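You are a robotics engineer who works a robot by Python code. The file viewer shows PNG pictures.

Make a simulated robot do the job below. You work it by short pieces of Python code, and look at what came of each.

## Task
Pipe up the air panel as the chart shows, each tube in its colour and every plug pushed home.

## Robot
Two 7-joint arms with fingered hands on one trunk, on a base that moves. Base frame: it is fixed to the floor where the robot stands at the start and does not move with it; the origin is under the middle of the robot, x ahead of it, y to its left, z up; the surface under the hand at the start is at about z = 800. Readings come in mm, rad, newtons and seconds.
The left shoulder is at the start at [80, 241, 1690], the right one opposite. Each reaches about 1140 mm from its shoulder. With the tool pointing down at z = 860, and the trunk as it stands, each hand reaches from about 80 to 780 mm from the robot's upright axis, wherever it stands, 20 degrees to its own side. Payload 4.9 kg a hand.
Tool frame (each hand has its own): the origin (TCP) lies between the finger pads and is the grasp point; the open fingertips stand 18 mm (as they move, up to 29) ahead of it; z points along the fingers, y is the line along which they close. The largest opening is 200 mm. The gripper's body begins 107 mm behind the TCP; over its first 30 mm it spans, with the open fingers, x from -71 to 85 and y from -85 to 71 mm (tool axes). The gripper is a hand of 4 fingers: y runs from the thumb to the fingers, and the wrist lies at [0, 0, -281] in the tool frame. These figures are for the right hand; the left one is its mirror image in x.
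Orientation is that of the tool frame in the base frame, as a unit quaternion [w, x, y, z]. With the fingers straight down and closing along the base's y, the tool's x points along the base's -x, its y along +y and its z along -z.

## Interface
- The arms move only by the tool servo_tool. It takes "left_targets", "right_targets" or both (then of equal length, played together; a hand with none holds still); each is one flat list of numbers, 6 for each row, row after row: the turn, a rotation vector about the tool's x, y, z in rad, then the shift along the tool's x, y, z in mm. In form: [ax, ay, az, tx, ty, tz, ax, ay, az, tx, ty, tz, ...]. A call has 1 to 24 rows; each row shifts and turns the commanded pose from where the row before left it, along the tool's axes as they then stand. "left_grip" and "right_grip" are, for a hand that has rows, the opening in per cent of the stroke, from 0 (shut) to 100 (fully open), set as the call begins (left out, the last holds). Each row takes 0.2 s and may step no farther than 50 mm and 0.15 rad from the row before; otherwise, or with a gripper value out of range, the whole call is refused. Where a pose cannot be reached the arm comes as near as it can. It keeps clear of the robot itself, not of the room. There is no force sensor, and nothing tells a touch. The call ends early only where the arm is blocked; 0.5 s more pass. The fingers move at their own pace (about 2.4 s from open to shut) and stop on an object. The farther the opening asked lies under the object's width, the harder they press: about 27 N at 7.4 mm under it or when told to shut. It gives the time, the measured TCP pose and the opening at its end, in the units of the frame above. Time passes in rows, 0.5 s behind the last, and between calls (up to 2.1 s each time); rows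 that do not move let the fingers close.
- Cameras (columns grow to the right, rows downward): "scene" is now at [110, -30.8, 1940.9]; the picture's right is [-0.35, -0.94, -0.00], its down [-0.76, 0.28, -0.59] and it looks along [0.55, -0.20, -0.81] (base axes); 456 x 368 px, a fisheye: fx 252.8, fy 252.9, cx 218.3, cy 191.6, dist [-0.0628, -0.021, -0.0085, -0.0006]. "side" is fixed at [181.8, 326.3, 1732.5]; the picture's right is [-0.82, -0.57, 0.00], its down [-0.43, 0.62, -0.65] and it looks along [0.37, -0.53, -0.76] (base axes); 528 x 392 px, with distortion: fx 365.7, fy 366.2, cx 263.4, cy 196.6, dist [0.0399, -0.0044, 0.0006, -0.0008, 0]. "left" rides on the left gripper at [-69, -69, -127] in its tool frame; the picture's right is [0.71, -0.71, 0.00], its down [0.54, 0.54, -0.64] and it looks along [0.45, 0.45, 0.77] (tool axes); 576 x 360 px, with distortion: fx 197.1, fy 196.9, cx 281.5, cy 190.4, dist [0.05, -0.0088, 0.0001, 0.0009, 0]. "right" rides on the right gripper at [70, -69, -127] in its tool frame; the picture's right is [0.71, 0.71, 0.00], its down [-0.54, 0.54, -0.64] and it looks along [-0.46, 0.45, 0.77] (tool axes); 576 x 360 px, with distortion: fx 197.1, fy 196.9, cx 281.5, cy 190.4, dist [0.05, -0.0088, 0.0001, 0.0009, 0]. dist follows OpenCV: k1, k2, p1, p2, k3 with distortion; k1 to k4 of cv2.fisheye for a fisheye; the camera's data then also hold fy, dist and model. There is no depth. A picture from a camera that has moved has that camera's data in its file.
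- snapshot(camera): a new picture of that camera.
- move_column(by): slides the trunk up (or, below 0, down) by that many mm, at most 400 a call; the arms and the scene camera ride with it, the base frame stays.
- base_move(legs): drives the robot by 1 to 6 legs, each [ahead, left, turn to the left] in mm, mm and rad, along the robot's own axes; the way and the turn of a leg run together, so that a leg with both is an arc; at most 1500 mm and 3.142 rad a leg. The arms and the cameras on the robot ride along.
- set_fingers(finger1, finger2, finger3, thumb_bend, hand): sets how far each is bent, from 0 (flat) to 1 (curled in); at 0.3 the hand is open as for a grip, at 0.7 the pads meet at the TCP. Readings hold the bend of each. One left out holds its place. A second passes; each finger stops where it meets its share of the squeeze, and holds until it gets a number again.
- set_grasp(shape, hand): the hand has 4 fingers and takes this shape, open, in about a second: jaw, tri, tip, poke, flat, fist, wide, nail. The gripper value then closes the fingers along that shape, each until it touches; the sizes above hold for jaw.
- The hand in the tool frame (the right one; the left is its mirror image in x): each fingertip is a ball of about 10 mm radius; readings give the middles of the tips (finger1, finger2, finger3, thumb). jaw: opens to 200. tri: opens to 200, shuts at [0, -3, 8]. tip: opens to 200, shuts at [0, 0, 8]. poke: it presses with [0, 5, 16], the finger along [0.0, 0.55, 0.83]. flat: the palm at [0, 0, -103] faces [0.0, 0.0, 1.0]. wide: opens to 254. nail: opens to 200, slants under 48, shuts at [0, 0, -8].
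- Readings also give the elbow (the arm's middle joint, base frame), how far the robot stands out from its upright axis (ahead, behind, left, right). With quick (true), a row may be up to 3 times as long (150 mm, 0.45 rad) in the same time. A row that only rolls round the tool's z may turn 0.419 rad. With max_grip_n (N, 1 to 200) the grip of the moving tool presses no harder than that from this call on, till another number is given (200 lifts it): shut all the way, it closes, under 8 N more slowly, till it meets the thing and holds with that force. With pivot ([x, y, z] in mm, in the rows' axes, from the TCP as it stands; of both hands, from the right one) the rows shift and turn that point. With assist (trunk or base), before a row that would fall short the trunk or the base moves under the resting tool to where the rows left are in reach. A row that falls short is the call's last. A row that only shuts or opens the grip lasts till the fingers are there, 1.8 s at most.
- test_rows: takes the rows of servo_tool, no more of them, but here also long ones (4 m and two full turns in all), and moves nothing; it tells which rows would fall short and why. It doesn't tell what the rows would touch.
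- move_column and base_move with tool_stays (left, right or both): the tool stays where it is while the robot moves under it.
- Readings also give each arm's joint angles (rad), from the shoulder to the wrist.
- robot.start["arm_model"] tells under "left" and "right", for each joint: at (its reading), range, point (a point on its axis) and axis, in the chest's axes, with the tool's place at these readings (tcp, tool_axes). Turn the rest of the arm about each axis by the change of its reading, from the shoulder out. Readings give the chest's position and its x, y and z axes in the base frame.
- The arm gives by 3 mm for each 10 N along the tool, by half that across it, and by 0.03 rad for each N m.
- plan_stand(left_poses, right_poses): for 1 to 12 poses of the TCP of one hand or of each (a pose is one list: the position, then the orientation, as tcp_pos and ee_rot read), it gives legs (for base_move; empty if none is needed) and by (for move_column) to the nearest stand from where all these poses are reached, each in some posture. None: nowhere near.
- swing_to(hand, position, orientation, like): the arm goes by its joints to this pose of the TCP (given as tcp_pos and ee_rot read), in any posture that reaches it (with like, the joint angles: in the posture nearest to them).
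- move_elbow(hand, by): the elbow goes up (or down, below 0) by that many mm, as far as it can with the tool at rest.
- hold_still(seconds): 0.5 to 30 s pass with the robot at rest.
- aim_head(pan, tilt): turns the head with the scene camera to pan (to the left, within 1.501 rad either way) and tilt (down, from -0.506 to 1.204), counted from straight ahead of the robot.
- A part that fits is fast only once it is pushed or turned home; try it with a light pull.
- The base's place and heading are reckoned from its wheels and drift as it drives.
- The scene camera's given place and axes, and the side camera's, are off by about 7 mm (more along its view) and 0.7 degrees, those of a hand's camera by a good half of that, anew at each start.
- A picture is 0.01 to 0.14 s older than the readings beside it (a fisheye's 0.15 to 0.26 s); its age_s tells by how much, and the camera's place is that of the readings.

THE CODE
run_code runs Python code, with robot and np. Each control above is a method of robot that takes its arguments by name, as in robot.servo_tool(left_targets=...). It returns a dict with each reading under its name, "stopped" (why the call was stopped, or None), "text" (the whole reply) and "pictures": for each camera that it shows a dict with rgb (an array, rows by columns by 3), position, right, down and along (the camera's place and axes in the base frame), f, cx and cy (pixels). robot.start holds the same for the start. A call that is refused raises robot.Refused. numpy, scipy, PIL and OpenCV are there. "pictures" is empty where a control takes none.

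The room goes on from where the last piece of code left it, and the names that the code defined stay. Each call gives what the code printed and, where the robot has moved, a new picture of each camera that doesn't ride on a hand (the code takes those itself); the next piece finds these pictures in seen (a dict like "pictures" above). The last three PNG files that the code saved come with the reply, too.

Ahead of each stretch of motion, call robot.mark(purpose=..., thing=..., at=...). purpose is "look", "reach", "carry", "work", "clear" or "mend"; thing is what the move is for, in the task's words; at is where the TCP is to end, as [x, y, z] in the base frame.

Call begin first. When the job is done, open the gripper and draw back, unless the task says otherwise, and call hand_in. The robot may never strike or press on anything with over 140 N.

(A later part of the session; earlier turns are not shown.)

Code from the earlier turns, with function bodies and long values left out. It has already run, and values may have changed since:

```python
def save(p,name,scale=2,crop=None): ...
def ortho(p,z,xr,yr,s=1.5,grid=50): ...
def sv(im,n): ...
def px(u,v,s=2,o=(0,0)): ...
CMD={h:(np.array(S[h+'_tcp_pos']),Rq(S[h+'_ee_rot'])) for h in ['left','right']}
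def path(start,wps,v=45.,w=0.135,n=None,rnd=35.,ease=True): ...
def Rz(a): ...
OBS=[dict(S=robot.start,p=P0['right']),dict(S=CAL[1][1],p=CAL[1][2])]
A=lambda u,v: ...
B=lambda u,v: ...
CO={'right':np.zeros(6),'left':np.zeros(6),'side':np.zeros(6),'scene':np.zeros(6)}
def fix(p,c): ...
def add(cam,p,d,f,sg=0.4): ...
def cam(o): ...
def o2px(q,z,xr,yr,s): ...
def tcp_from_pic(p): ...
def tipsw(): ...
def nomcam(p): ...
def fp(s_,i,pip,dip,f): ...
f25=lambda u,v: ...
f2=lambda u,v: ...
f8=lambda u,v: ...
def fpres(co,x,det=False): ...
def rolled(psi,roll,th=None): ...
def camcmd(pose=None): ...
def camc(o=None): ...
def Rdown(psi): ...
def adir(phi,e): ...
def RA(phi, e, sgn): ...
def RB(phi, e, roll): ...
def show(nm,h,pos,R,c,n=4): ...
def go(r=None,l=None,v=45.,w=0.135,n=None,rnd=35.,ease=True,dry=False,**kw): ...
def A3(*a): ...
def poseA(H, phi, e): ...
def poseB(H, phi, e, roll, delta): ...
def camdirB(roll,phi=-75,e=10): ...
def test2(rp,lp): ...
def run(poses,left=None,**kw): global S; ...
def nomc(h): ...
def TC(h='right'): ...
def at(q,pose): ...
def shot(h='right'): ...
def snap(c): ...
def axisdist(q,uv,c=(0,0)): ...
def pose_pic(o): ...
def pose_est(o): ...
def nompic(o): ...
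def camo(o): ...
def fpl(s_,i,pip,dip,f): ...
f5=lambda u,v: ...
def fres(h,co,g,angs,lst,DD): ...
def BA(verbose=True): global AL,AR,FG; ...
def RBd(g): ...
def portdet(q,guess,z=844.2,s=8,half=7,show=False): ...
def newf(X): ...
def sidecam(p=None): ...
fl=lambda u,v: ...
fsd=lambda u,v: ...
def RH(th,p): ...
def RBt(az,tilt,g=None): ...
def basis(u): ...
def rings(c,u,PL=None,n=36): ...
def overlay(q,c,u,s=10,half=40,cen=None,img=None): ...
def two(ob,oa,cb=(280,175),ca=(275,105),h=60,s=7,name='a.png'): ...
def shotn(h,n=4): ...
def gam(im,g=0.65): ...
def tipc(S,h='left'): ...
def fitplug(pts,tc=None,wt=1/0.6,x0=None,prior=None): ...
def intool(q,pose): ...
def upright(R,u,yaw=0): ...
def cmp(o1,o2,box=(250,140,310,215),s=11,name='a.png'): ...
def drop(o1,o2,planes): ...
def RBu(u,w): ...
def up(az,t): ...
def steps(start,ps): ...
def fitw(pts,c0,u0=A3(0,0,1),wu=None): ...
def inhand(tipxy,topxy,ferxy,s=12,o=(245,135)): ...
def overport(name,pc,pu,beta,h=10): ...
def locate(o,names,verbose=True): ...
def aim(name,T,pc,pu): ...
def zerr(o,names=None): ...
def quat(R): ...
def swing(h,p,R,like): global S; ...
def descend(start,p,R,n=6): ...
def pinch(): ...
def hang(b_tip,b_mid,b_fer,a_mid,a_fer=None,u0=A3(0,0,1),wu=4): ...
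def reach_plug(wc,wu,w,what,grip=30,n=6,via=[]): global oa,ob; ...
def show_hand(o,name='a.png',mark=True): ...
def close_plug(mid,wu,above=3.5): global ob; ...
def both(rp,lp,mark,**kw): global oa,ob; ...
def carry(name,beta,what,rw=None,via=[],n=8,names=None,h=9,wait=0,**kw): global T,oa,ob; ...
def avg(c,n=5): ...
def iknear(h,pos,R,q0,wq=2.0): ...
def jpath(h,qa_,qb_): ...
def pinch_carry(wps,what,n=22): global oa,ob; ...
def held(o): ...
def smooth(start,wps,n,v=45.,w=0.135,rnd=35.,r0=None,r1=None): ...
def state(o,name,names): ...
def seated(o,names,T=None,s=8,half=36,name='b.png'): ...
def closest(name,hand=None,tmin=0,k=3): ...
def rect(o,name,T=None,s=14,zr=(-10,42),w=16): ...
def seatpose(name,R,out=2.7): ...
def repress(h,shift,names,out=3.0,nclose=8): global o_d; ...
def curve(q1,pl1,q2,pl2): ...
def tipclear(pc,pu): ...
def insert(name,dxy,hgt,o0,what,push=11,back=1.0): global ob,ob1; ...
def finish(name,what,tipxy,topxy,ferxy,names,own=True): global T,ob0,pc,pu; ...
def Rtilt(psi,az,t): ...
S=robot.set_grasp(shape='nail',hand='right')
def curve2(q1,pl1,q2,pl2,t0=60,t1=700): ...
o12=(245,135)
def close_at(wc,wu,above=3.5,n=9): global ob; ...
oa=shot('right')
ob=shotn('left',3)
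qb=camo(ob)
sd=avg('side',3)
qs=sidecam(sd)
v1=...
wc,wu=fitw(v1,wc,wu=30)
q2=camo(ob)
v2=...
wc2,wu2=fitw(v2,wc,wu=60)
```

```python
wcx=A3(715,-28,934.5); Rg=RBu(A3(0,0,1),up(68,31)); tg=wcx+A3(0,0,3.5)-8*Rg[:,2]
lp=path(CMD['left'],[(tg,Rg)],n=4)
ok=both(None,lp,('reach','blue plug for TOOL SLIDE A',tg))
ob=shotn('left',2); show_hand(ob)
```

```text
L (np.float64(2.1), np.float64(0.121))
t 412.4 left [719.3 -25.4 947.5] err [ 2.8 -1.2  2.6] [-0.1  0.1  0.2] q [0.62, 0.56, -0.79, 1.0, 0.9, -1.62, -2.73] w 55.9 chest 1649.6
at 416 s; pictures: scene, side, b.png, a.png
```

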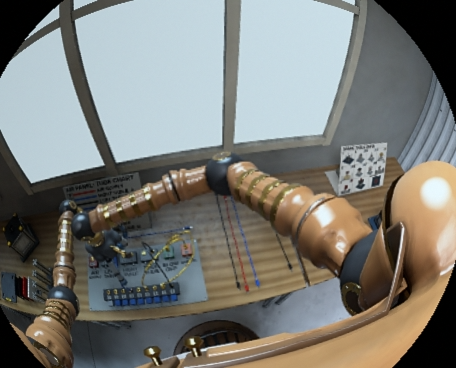

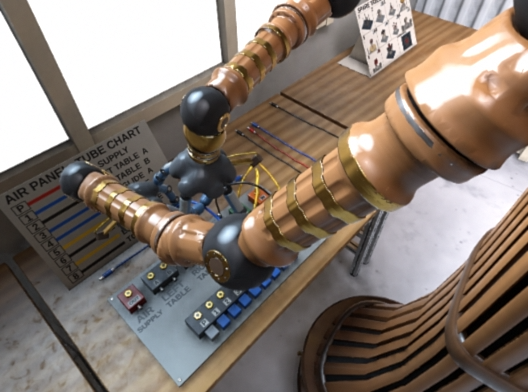

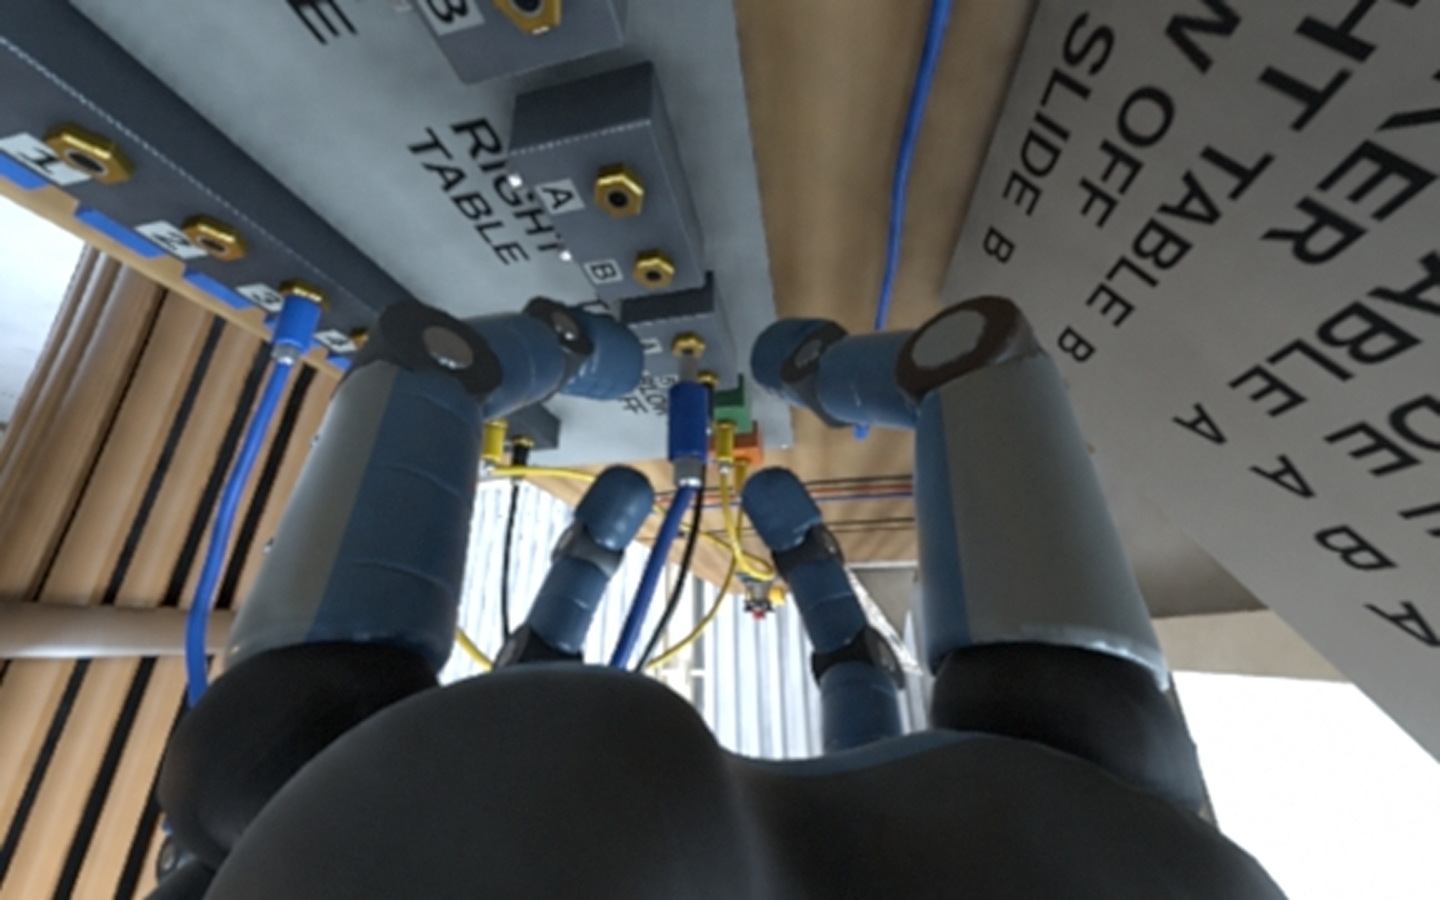

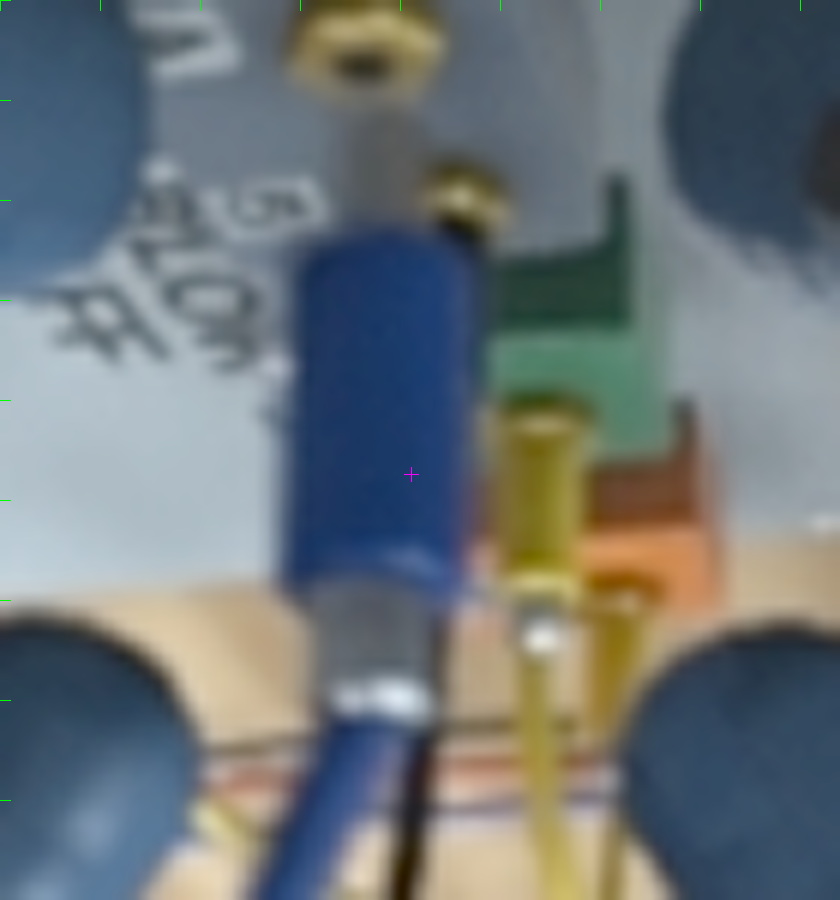

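```python
close_plug((378,430),A3(0,0,1),3.5)
```

```text
shift [-1.7  1.7  0. ]
t 418.4 left [715.8 -22.6 947. ] err [1.5 0.7 2.1] [-0.1  0.1  0.4] q [0.62, 0.56, -0.79, 1.01, 0.9, -1.62, -2.73] w 11.4 chest 1649.7
[[-15.2, 0.5, 6.7], [-0.1, 10.2, 6.9], [9.5, -0.3, 6.8], [0.4, -15.6, 8.3]]
at 418 s; pictures: scene, side, a.png
```

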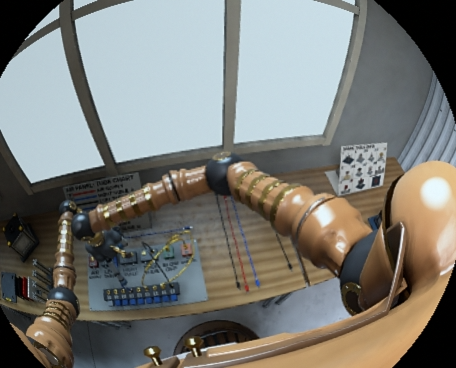

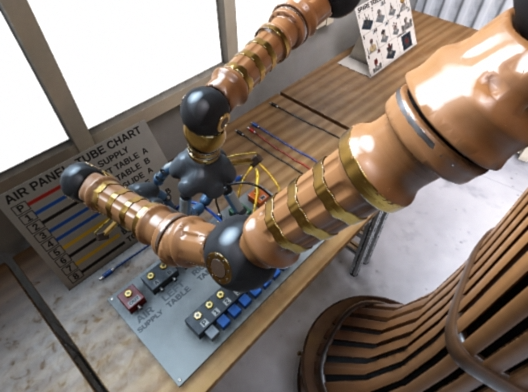

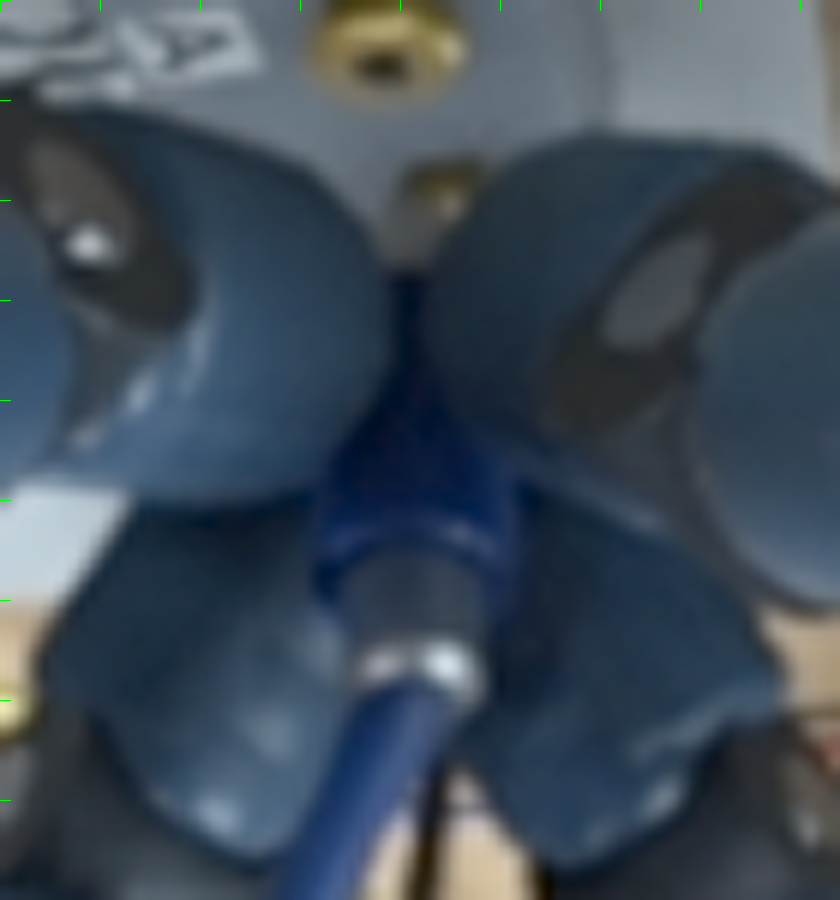

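```python
pc,pu=inhand((408,243),(415,578),(413,675)); tipclear(pc,pu); print(CMD['left'][1]@pu)
print(overport('TA',pc,pu,81,9)[0])
sd=avg('side',3); sc=avg('scene',3)
for o in OBS[::-1]:
    if o['h']=='right' and abs(o['S']['time']-354)<.3: break
sv(ortho(camo(o),804.5,(340,940),(-860,-440),1.6,50),'a.png')
```

```text
c [-2.6 -2.7  6.2] u [ 0.117  0.089 -0.989] tilt 8.4 tip [-5.4 -4.9 30. ] res [ 0.2  0.2 -0.   0.  -0.4 -0.3  0.2 -0.2] sd [0.37 0.38 0.76 0.01 0.01]
tips above body end [11.3 13.8 14.  10.1] radius [12.9 13.2 12.3 13.1] gap to nut [1.8 4.3 4.3 0.6]
[0.16250464 0.34933304 0.92279937]
[ 673.85325965 -113.25814157  885.93196564]
at 418 s; pictures: a.png
```

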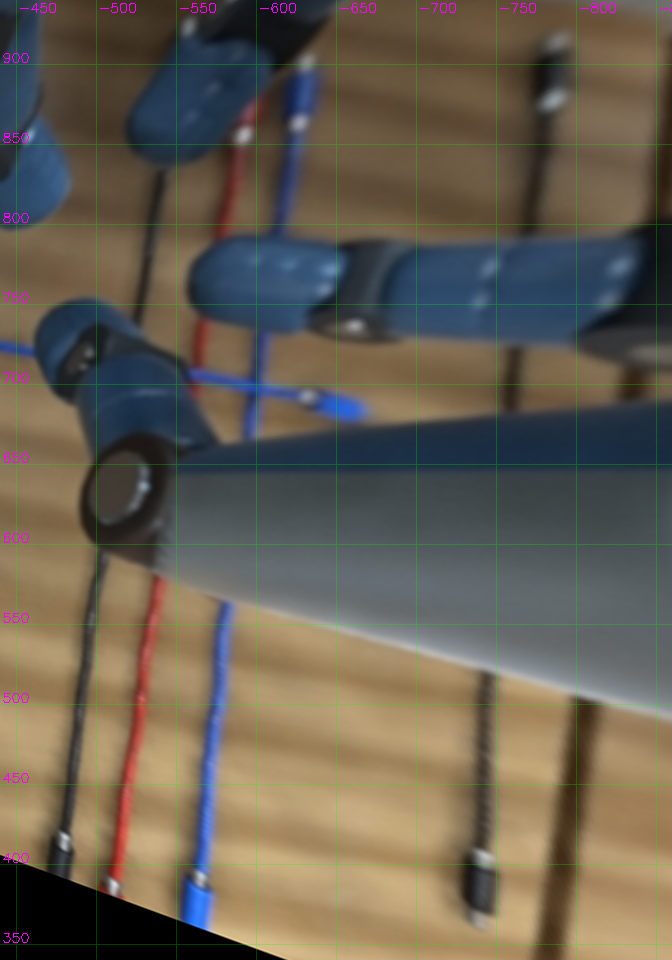

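```python
wA=[(A3(596,-55,1150),RH(185,-20)),(A3(595,-260,1165),RH(182,-20)),(A3(650,-570,1060),RH(176,-8)),(A3(688,-758,875),Rdown(174))]
rpA=smooth(CMD['right'],wA,24,r0=4,r1=5)
ti,Ri=overport('TA',pc,pu,81,9)
ok=carry('TA',81,'blue plug for TOOL SLIDE A',rw=rpA,via=[(A3(690,-75,930),None)],n=12,wait=6,names=['RA','RB','LB','2','4'],right_grip=8,max_grip_n=200)
```

```text
R (np.float64(44.7), np.float64(0.079))
L (np.float64(18.7), np.float64(0.059))
t 424.1 right [ 689.  -758.3  875.4] err [ 1.  -0.3  0.4] [-0.2 -0.1 -0.1] q [1.0, 1.1, -2.13, 1.09, 1.32, -0.88, -1.15] w 16.0 chest 1649.3
t 424.1 left [ 674.4 -115.6  886.8] err [ 0.5 -2.3  0.9] [-0.2 -0.   0.1] q [0.63, 0.3, -0.98, 1.34, 0.39, -1.47, -2.22] w 11.5 chest 1649.3
[[-15.2, 0.5, 6.7], [-0.1, 10.2, 6.9], [9.6, 1.4, 6.0], [0.4, -15.6, 8.3]]
RA [ 1.9 -2.1] 40; RB [0.8 0.1] 77; LB [7. 7.] 0; 2 [7. 7.] 0; 4 [0.8 0. ] 72; 
corr [-0.65  1.3   0.5   0.03 -0.93  2.29] true-cmd [-0.49  0.43  0.3 ] res [-2.4 -3.4  1.4  4.2  1.   0. ]
at 424 s; pictures: scene, side, a.png, b.png, c.png
```

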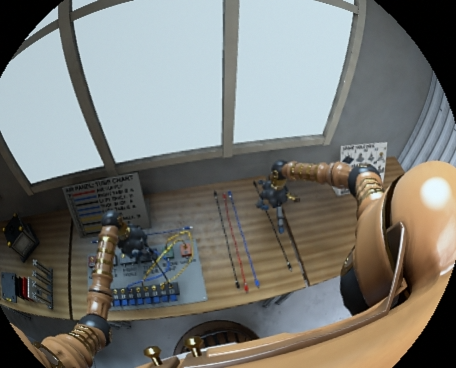

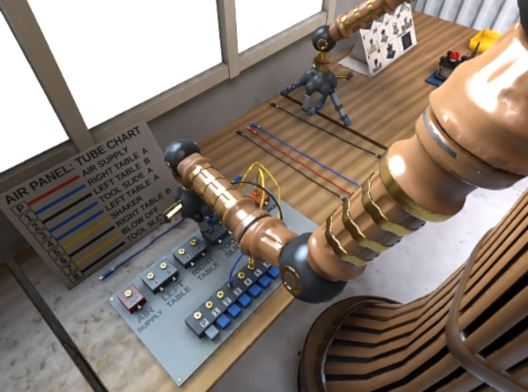

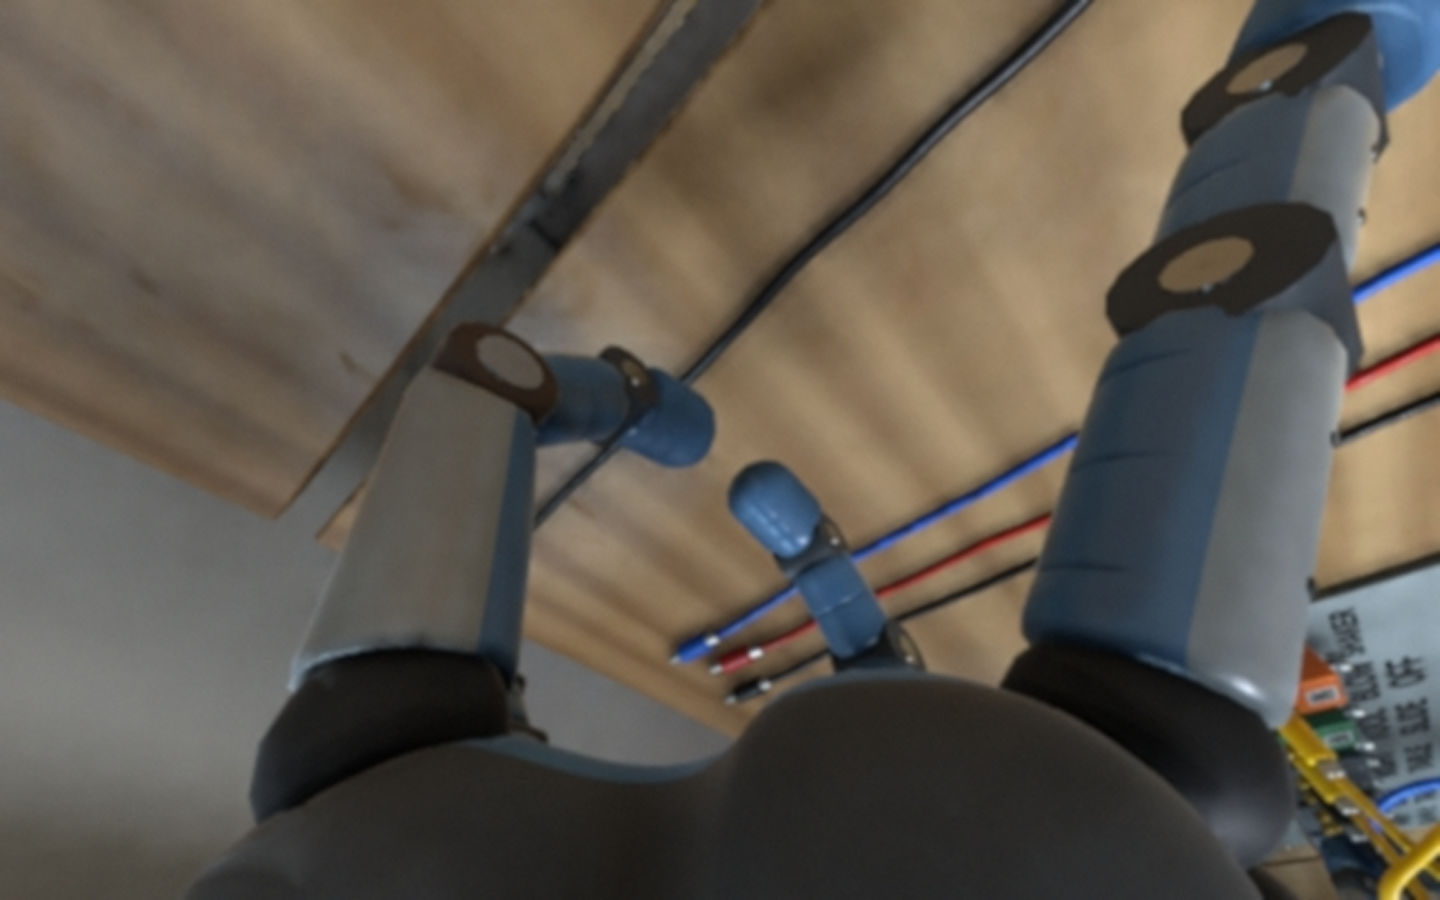

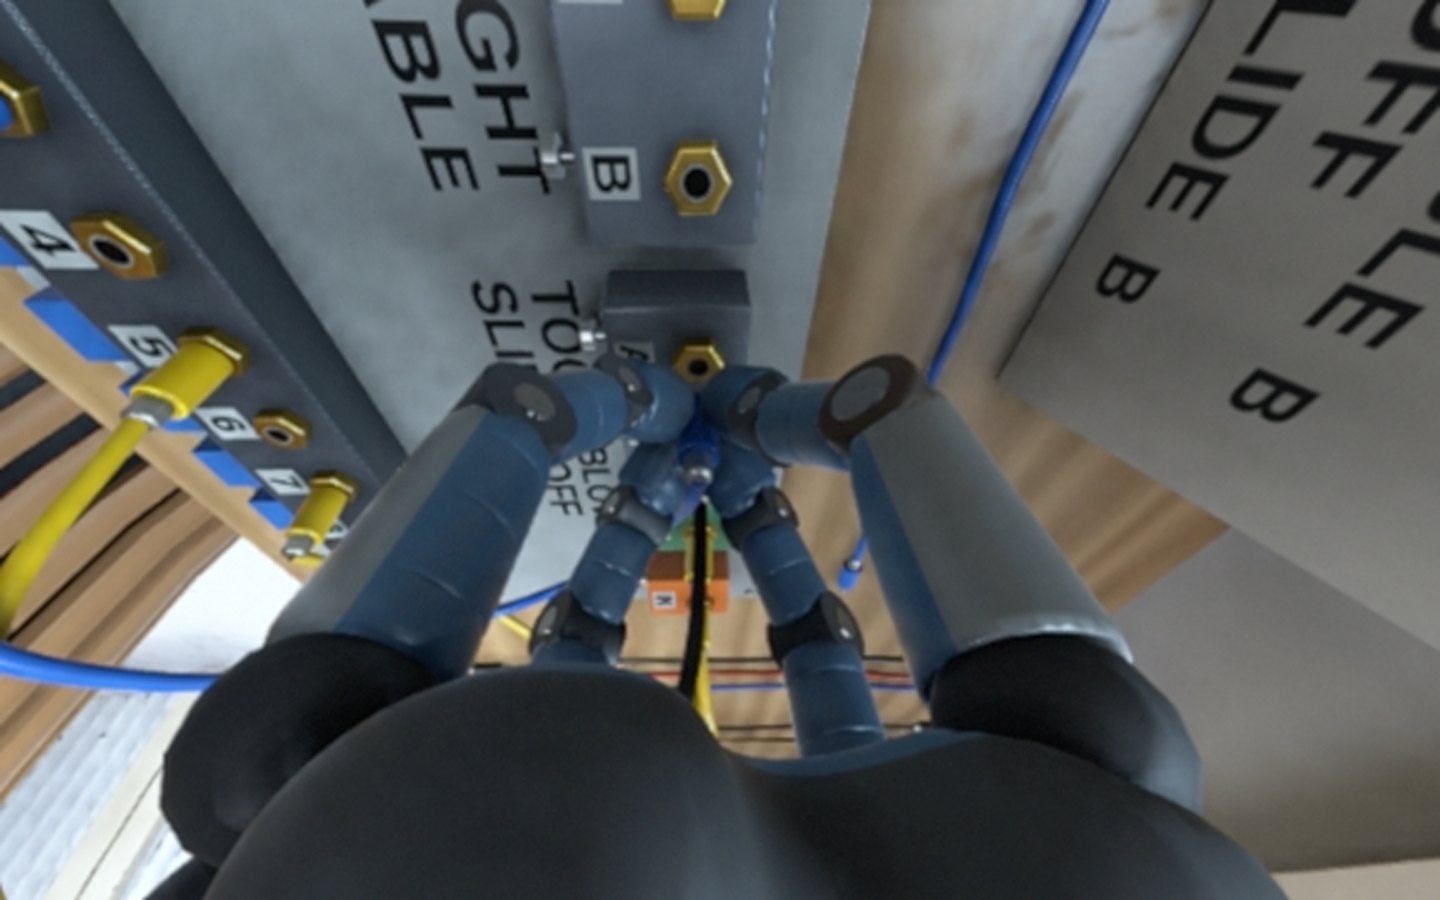

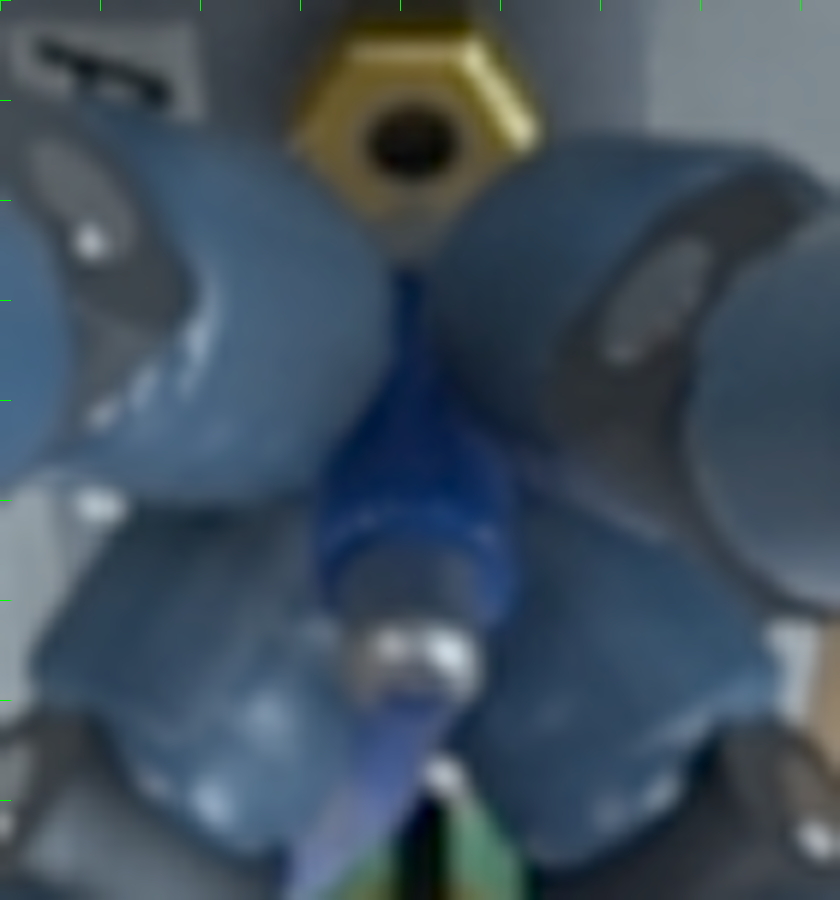

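```python
T=locate(ob,['RB','4','6','TA'])
finish('TA','blue plug for TOOL SLIDE A',(410,250),(416,578),(412,672),['RB','4','6'],own=True)
save(dict(rgb=gam(ob['p']['rgb'],.8)),'b.png',2.5); sc=avg('scene',3); save(sc,'c.png',8,(90,200,210,310))
```

```text
RB [0.8 0.1] 77; 4 [0.8 0. ] 72; 6 [1.  0.5] 56; TA [0.9 0.1] 48; 
corr [-0.68 -0.05  0.16 -0.08  0.07  0.04] true-cmd [-0.52 -0.93 -0.04] res [-0.1  0.1 -0.1 -0.5  0.4  0.6 -0.4  0. ]

corr [-0.68 -0.05  0.16 -0.08  0.07  0.04] true-cmd [-0.52 -0.93 -0.04] res [-0.1  0.1 -0.1 -0.5  0.4  0.6 -0.4  0. ]
c [-2.6 -2.8  6. ] u [ 0.098  0.076 -0.992] tilt 7.1 tip [-4.9 -4.6 29.8] res [ 0.3  0.3  0.   0.  -0.6 -0.4  0.2 -0.2] sd [0.38 0.39 0.78 0.01 0.01]
tip off [-0.5 -1.5 12.2] axis [0.    0.026 1.   ] body end above port 22.200000000000003
t 425.2 left [ 674.9 -112.8  872.5] err [ 0.6 -0.9  2.7] [-0.2 -0.   0.1] q [0.62, 0.31, -0.97, 1.29, 0.4, -1.43, -2.22] w 11.5 chest 1648.9
entry lag [0.2 0.7 2.7]
t 426.9 left [ 675.1 -112.8  864.2] err [ 0.8 -0.9  1.4] [-0.   0.4  0.2] q [0.6, 0.32, -0.97, 1.26, 0.41, -1.42, -2.22] w 12.0 chest 1648.4
rest lag [0.7 1.6 0.8] [[-15.2, 0.5, 6.7], [-0.1, 10.2, 6.9], [9.6, 1.4, 6.0], [-0.1, -16.1, 7.5]]

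corr [-0.54 -0.73 -0.23 -0.24 -0.24 -0.14] true-cmd [ 0.11 -0.52  0.13] res [-0.4  0.4  0.2 -0.6 -0.   0.5]
body end above port [ 0.6  0.9 -0.8] cam lag [0.6 0.4 0.2]
at 427 s; pictures: scene, side, a.png, b.png, c.png
```

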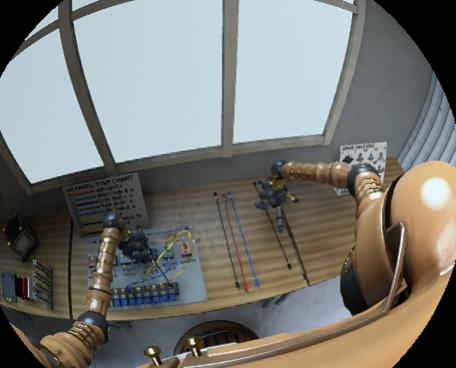

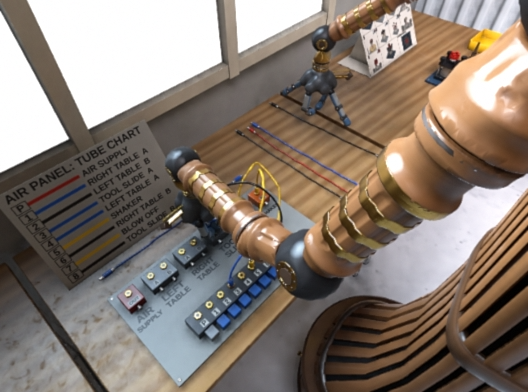

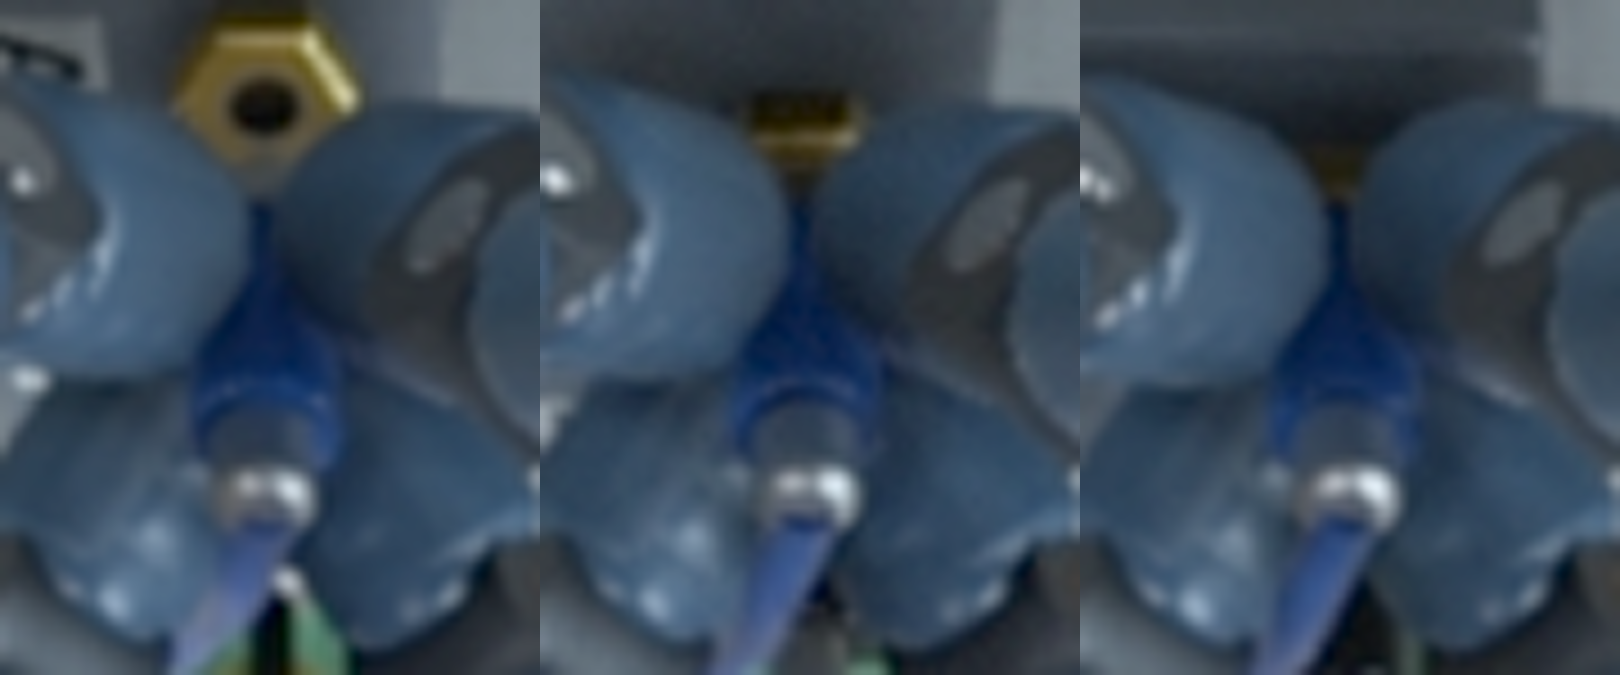

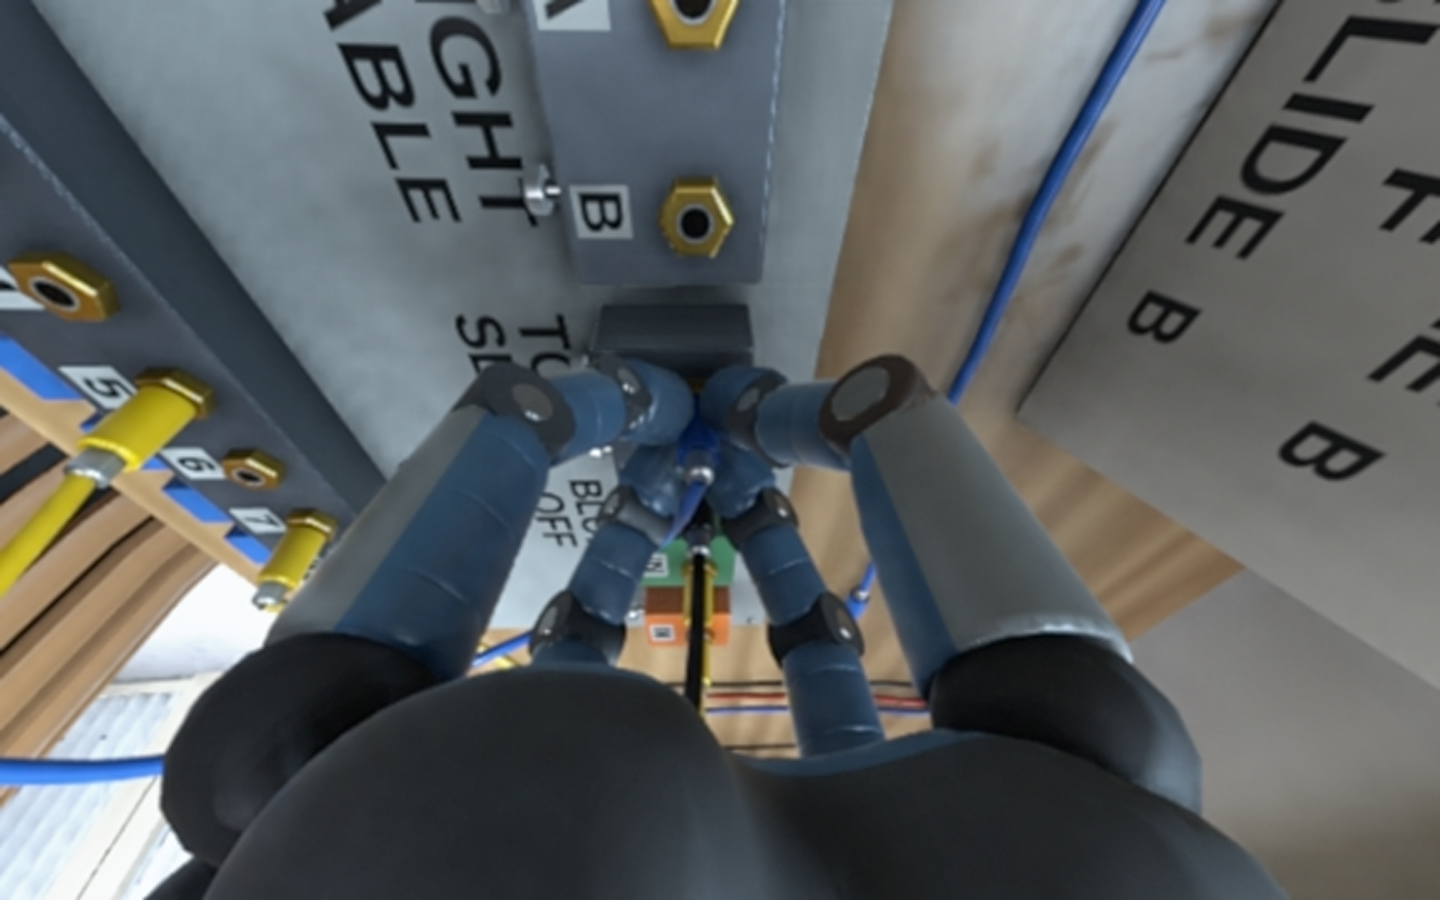

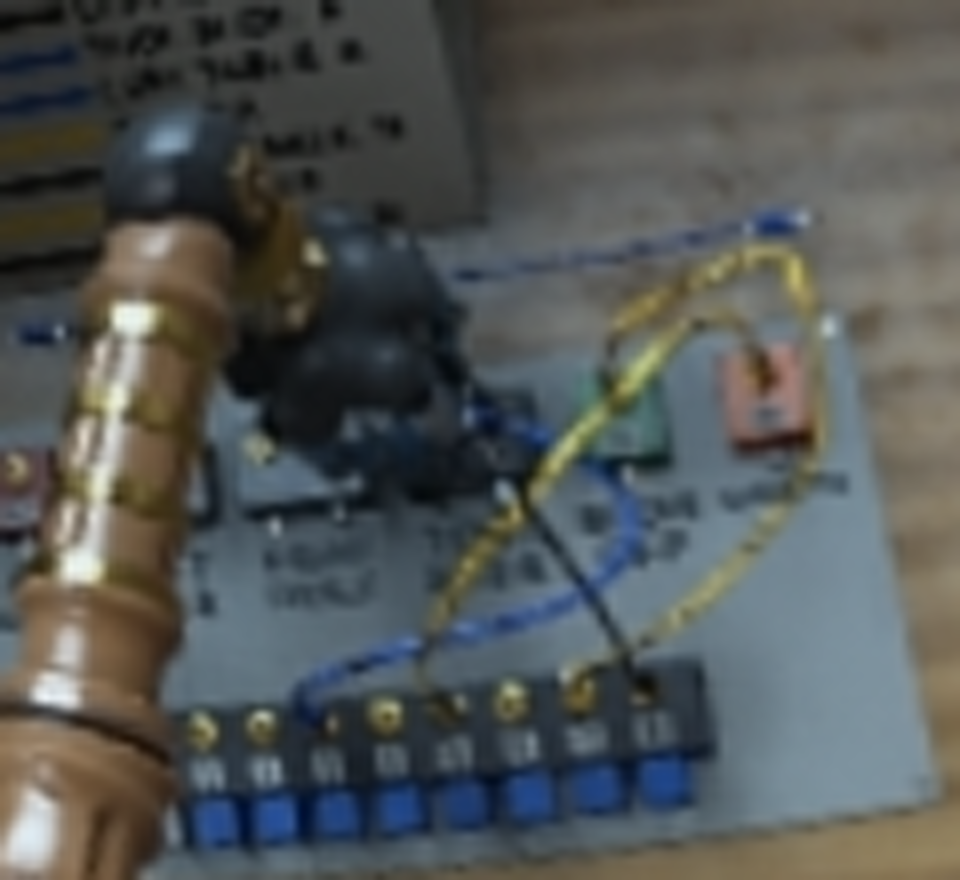

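```python
oa=shotn('right',3); sv(ortho(camo(oa),804.5,(600,760),(-810,-710),7,10),'a.png')
```

```text
at 427 s; pictures: a.png
```

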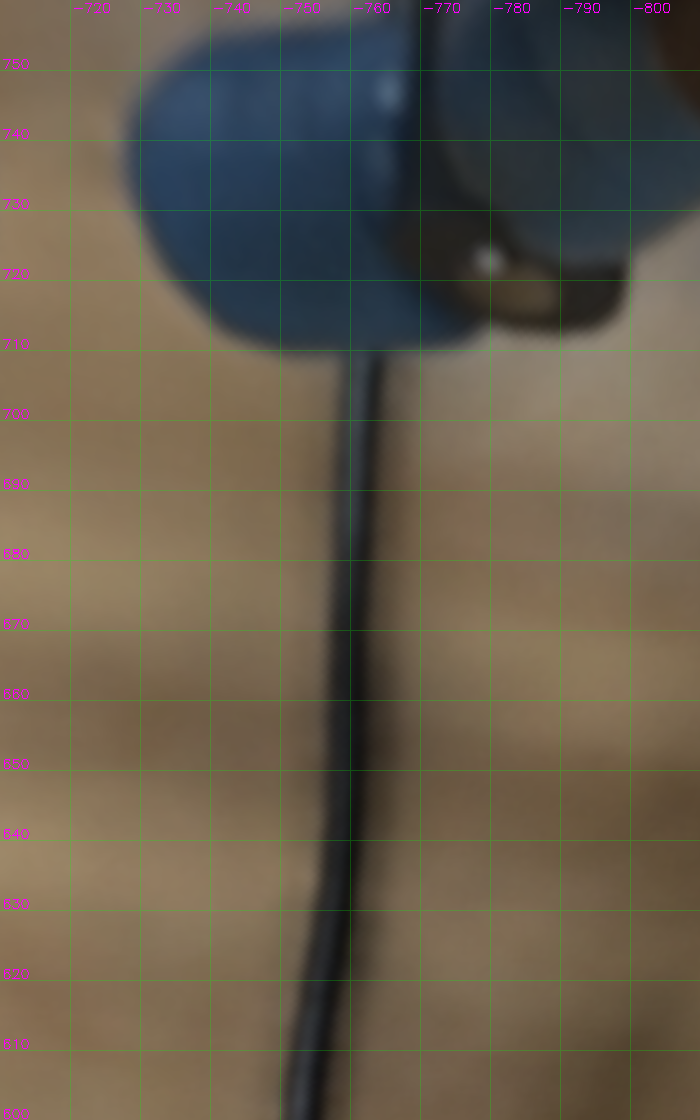

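```python
pp=A3(688,-760.3,802.7); Rp=Rdown(177)
rp=descend(CMD['right'],pp,Rp,9)
t0,R0=CMD['left']
lp=[(t0,R0)]*2+smooth(CMD['left'],[(t0+A3(0,4,30),R0),(A3(672,-20,945),RBu(A3(0,0,1),up(90,22)))],8,r0=3,r1=3,rnd=15)
ok=both(rp,lp,('reach','black tube for 6 - RIGHT TABLE B',pp),left_grip=28)
print(S['right_fingertips'])
ob=shotn('left',4); Tb=locate(ob,['RA','RB','4','6','2'],True)
sv(np.hstack([rect(ob,n_,Tb,9,(-16,50),15) for n_ in ['TA','3','5','7']]),'c.png')
```

```text
R (np.float64(10.1), np.float64(0.009))
L (np.float64(26.5), np.float64(0.073))
t 429.5 right [ 688.4 -760.3  803. ] err [0.4 0.  0.3] [-0.  -0.1  0.3] q [0.89, 0.95, -2.05, 0.77, 1.38, -0.82, -1.4] w 16.0 chest 1650.0
t 429.5 left [675.3 -20.  946.6] err [3.3 0.  1.6] [-0.1 -0.1 -0.2] q [0.83, 0.28, -0.82, 1.43, 0.59, -1.62, -2.36] w 57.0 chest 1650.0
[[143.5, 0.1, -10.4], [0.2, 17.7, -8.7], [-146.5, 0.1, -12.7], [0.5, -17.7, -8.5]]
RA [2.1 0.8] 90; RB [2.1 1.1] 74; 4 [1. 1.] 57; 6 [3.4 5.6] 6; 2 [0.6 0.9] 74; 
corr [-1.72 -1.27 -0.79 -0.59 -0.04  0.03] true-cmd [ 1.37 -1.4   0.23] res [-0.9 -0.3 -0.9  0.7  0.3  0.5  0.5 -0.6]
at 429 s; pictures: scene, side, a.png, b.png, c.png
```

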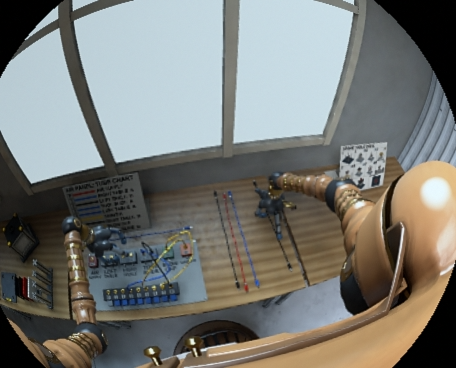

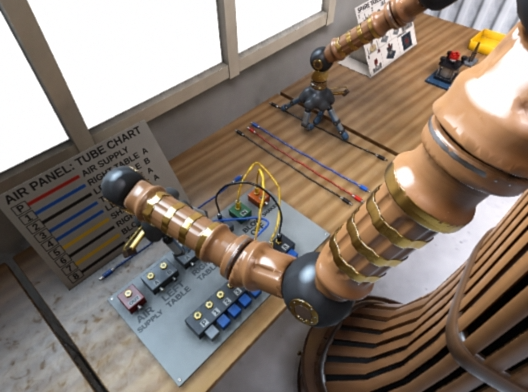

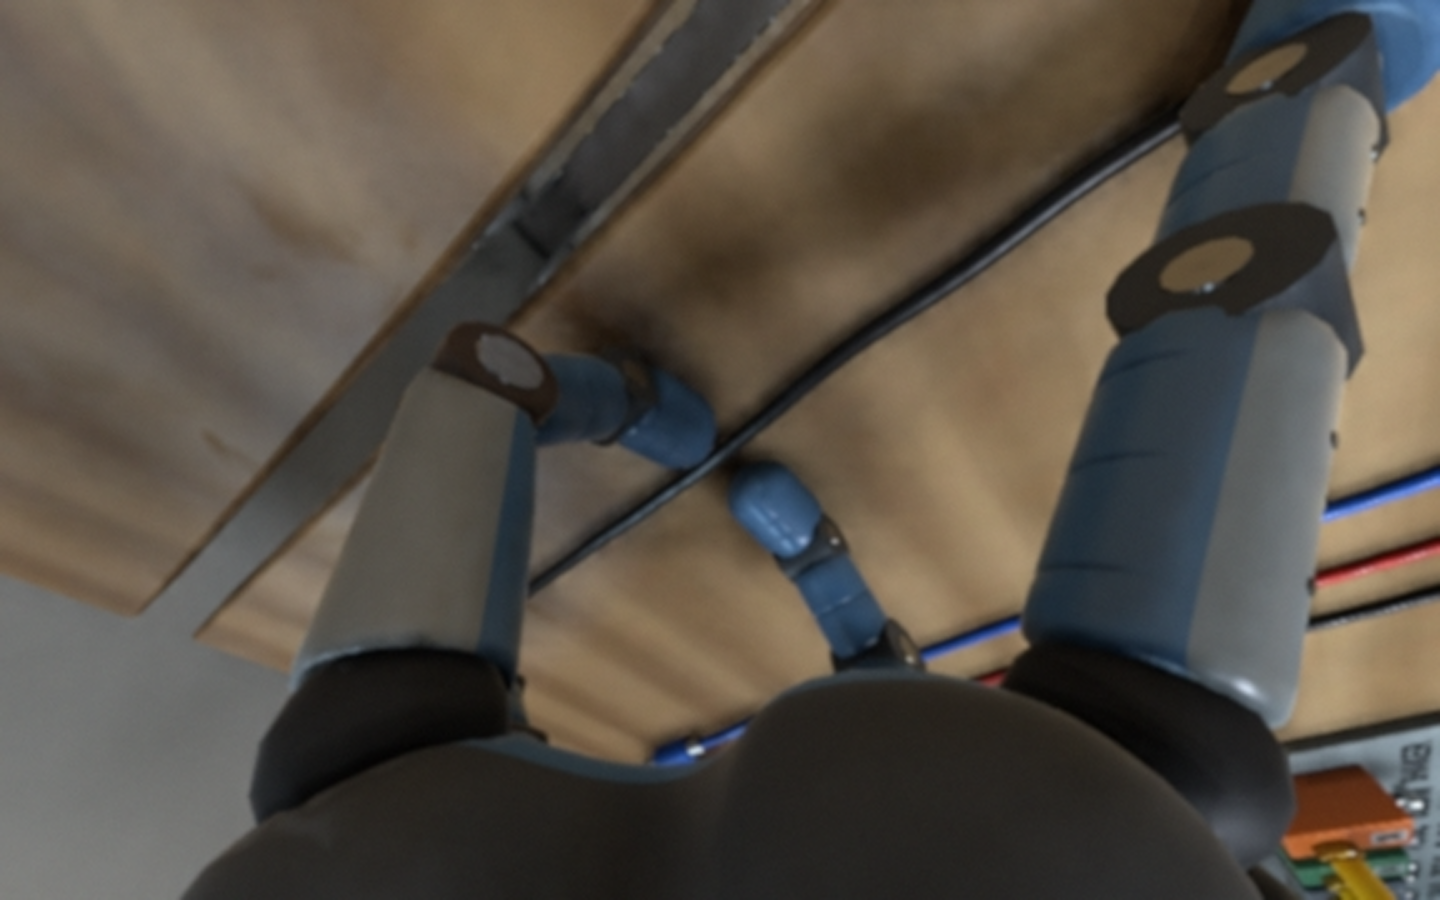

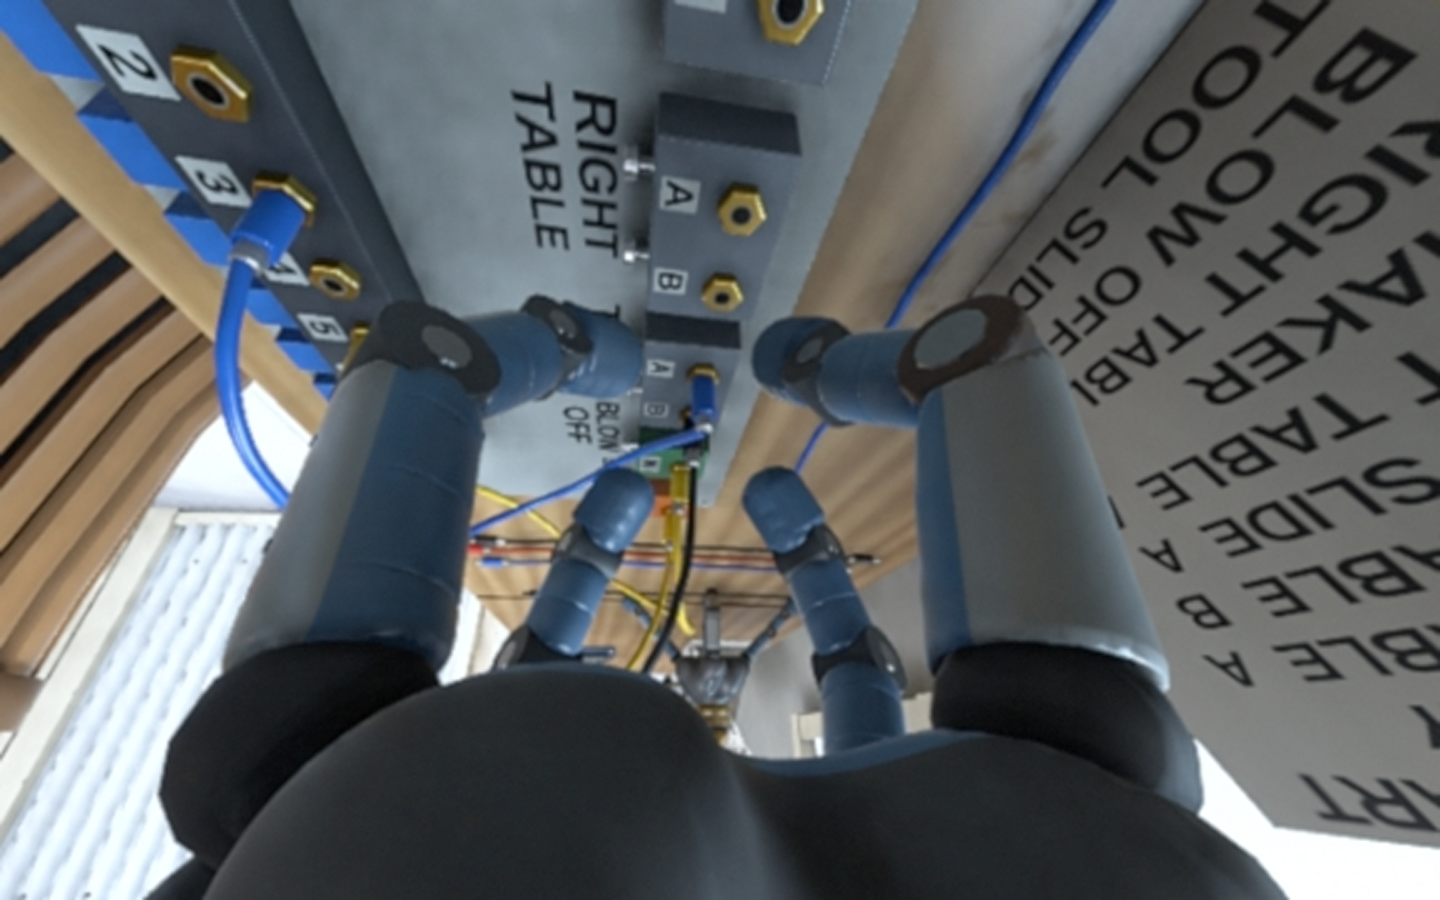

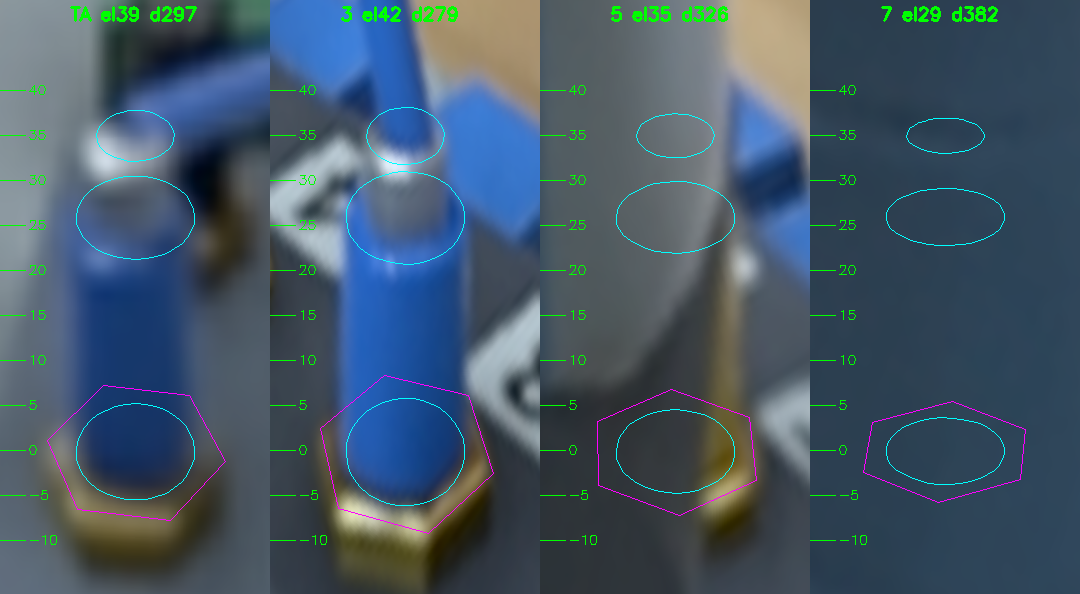

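```python
ob_keep=ob
pinch_carry([(A3(540,-112,1190),None)],'black tube for 6 - RIGHT TABLE B')
save(oa['p'],'a.png',1.6); sc=avg('scene',4); save(sc,'c.png',9,(110,210,210,310)); sd=avg('side',3); save(sd,'b.png',7,(190,150,320,290))
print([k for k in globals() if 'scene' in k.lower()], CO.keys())
```

```text
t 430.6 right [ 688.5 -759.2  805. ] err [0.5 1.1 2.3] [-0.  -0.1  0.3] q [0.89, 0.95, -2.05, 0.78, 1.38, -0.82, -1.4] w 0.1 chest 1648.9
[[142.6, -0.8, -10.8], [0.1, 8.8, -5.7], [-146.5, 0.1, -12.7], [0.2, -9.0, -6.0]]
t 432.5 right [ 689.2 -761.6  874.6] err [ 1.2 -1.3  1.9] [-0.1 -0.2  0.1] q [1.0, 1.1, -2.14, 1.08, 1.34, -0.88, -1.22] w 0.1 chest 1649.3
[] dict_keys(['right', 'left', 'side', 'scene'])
at 434 s; pictures: scene, side, a.png, c.png, b.png
```

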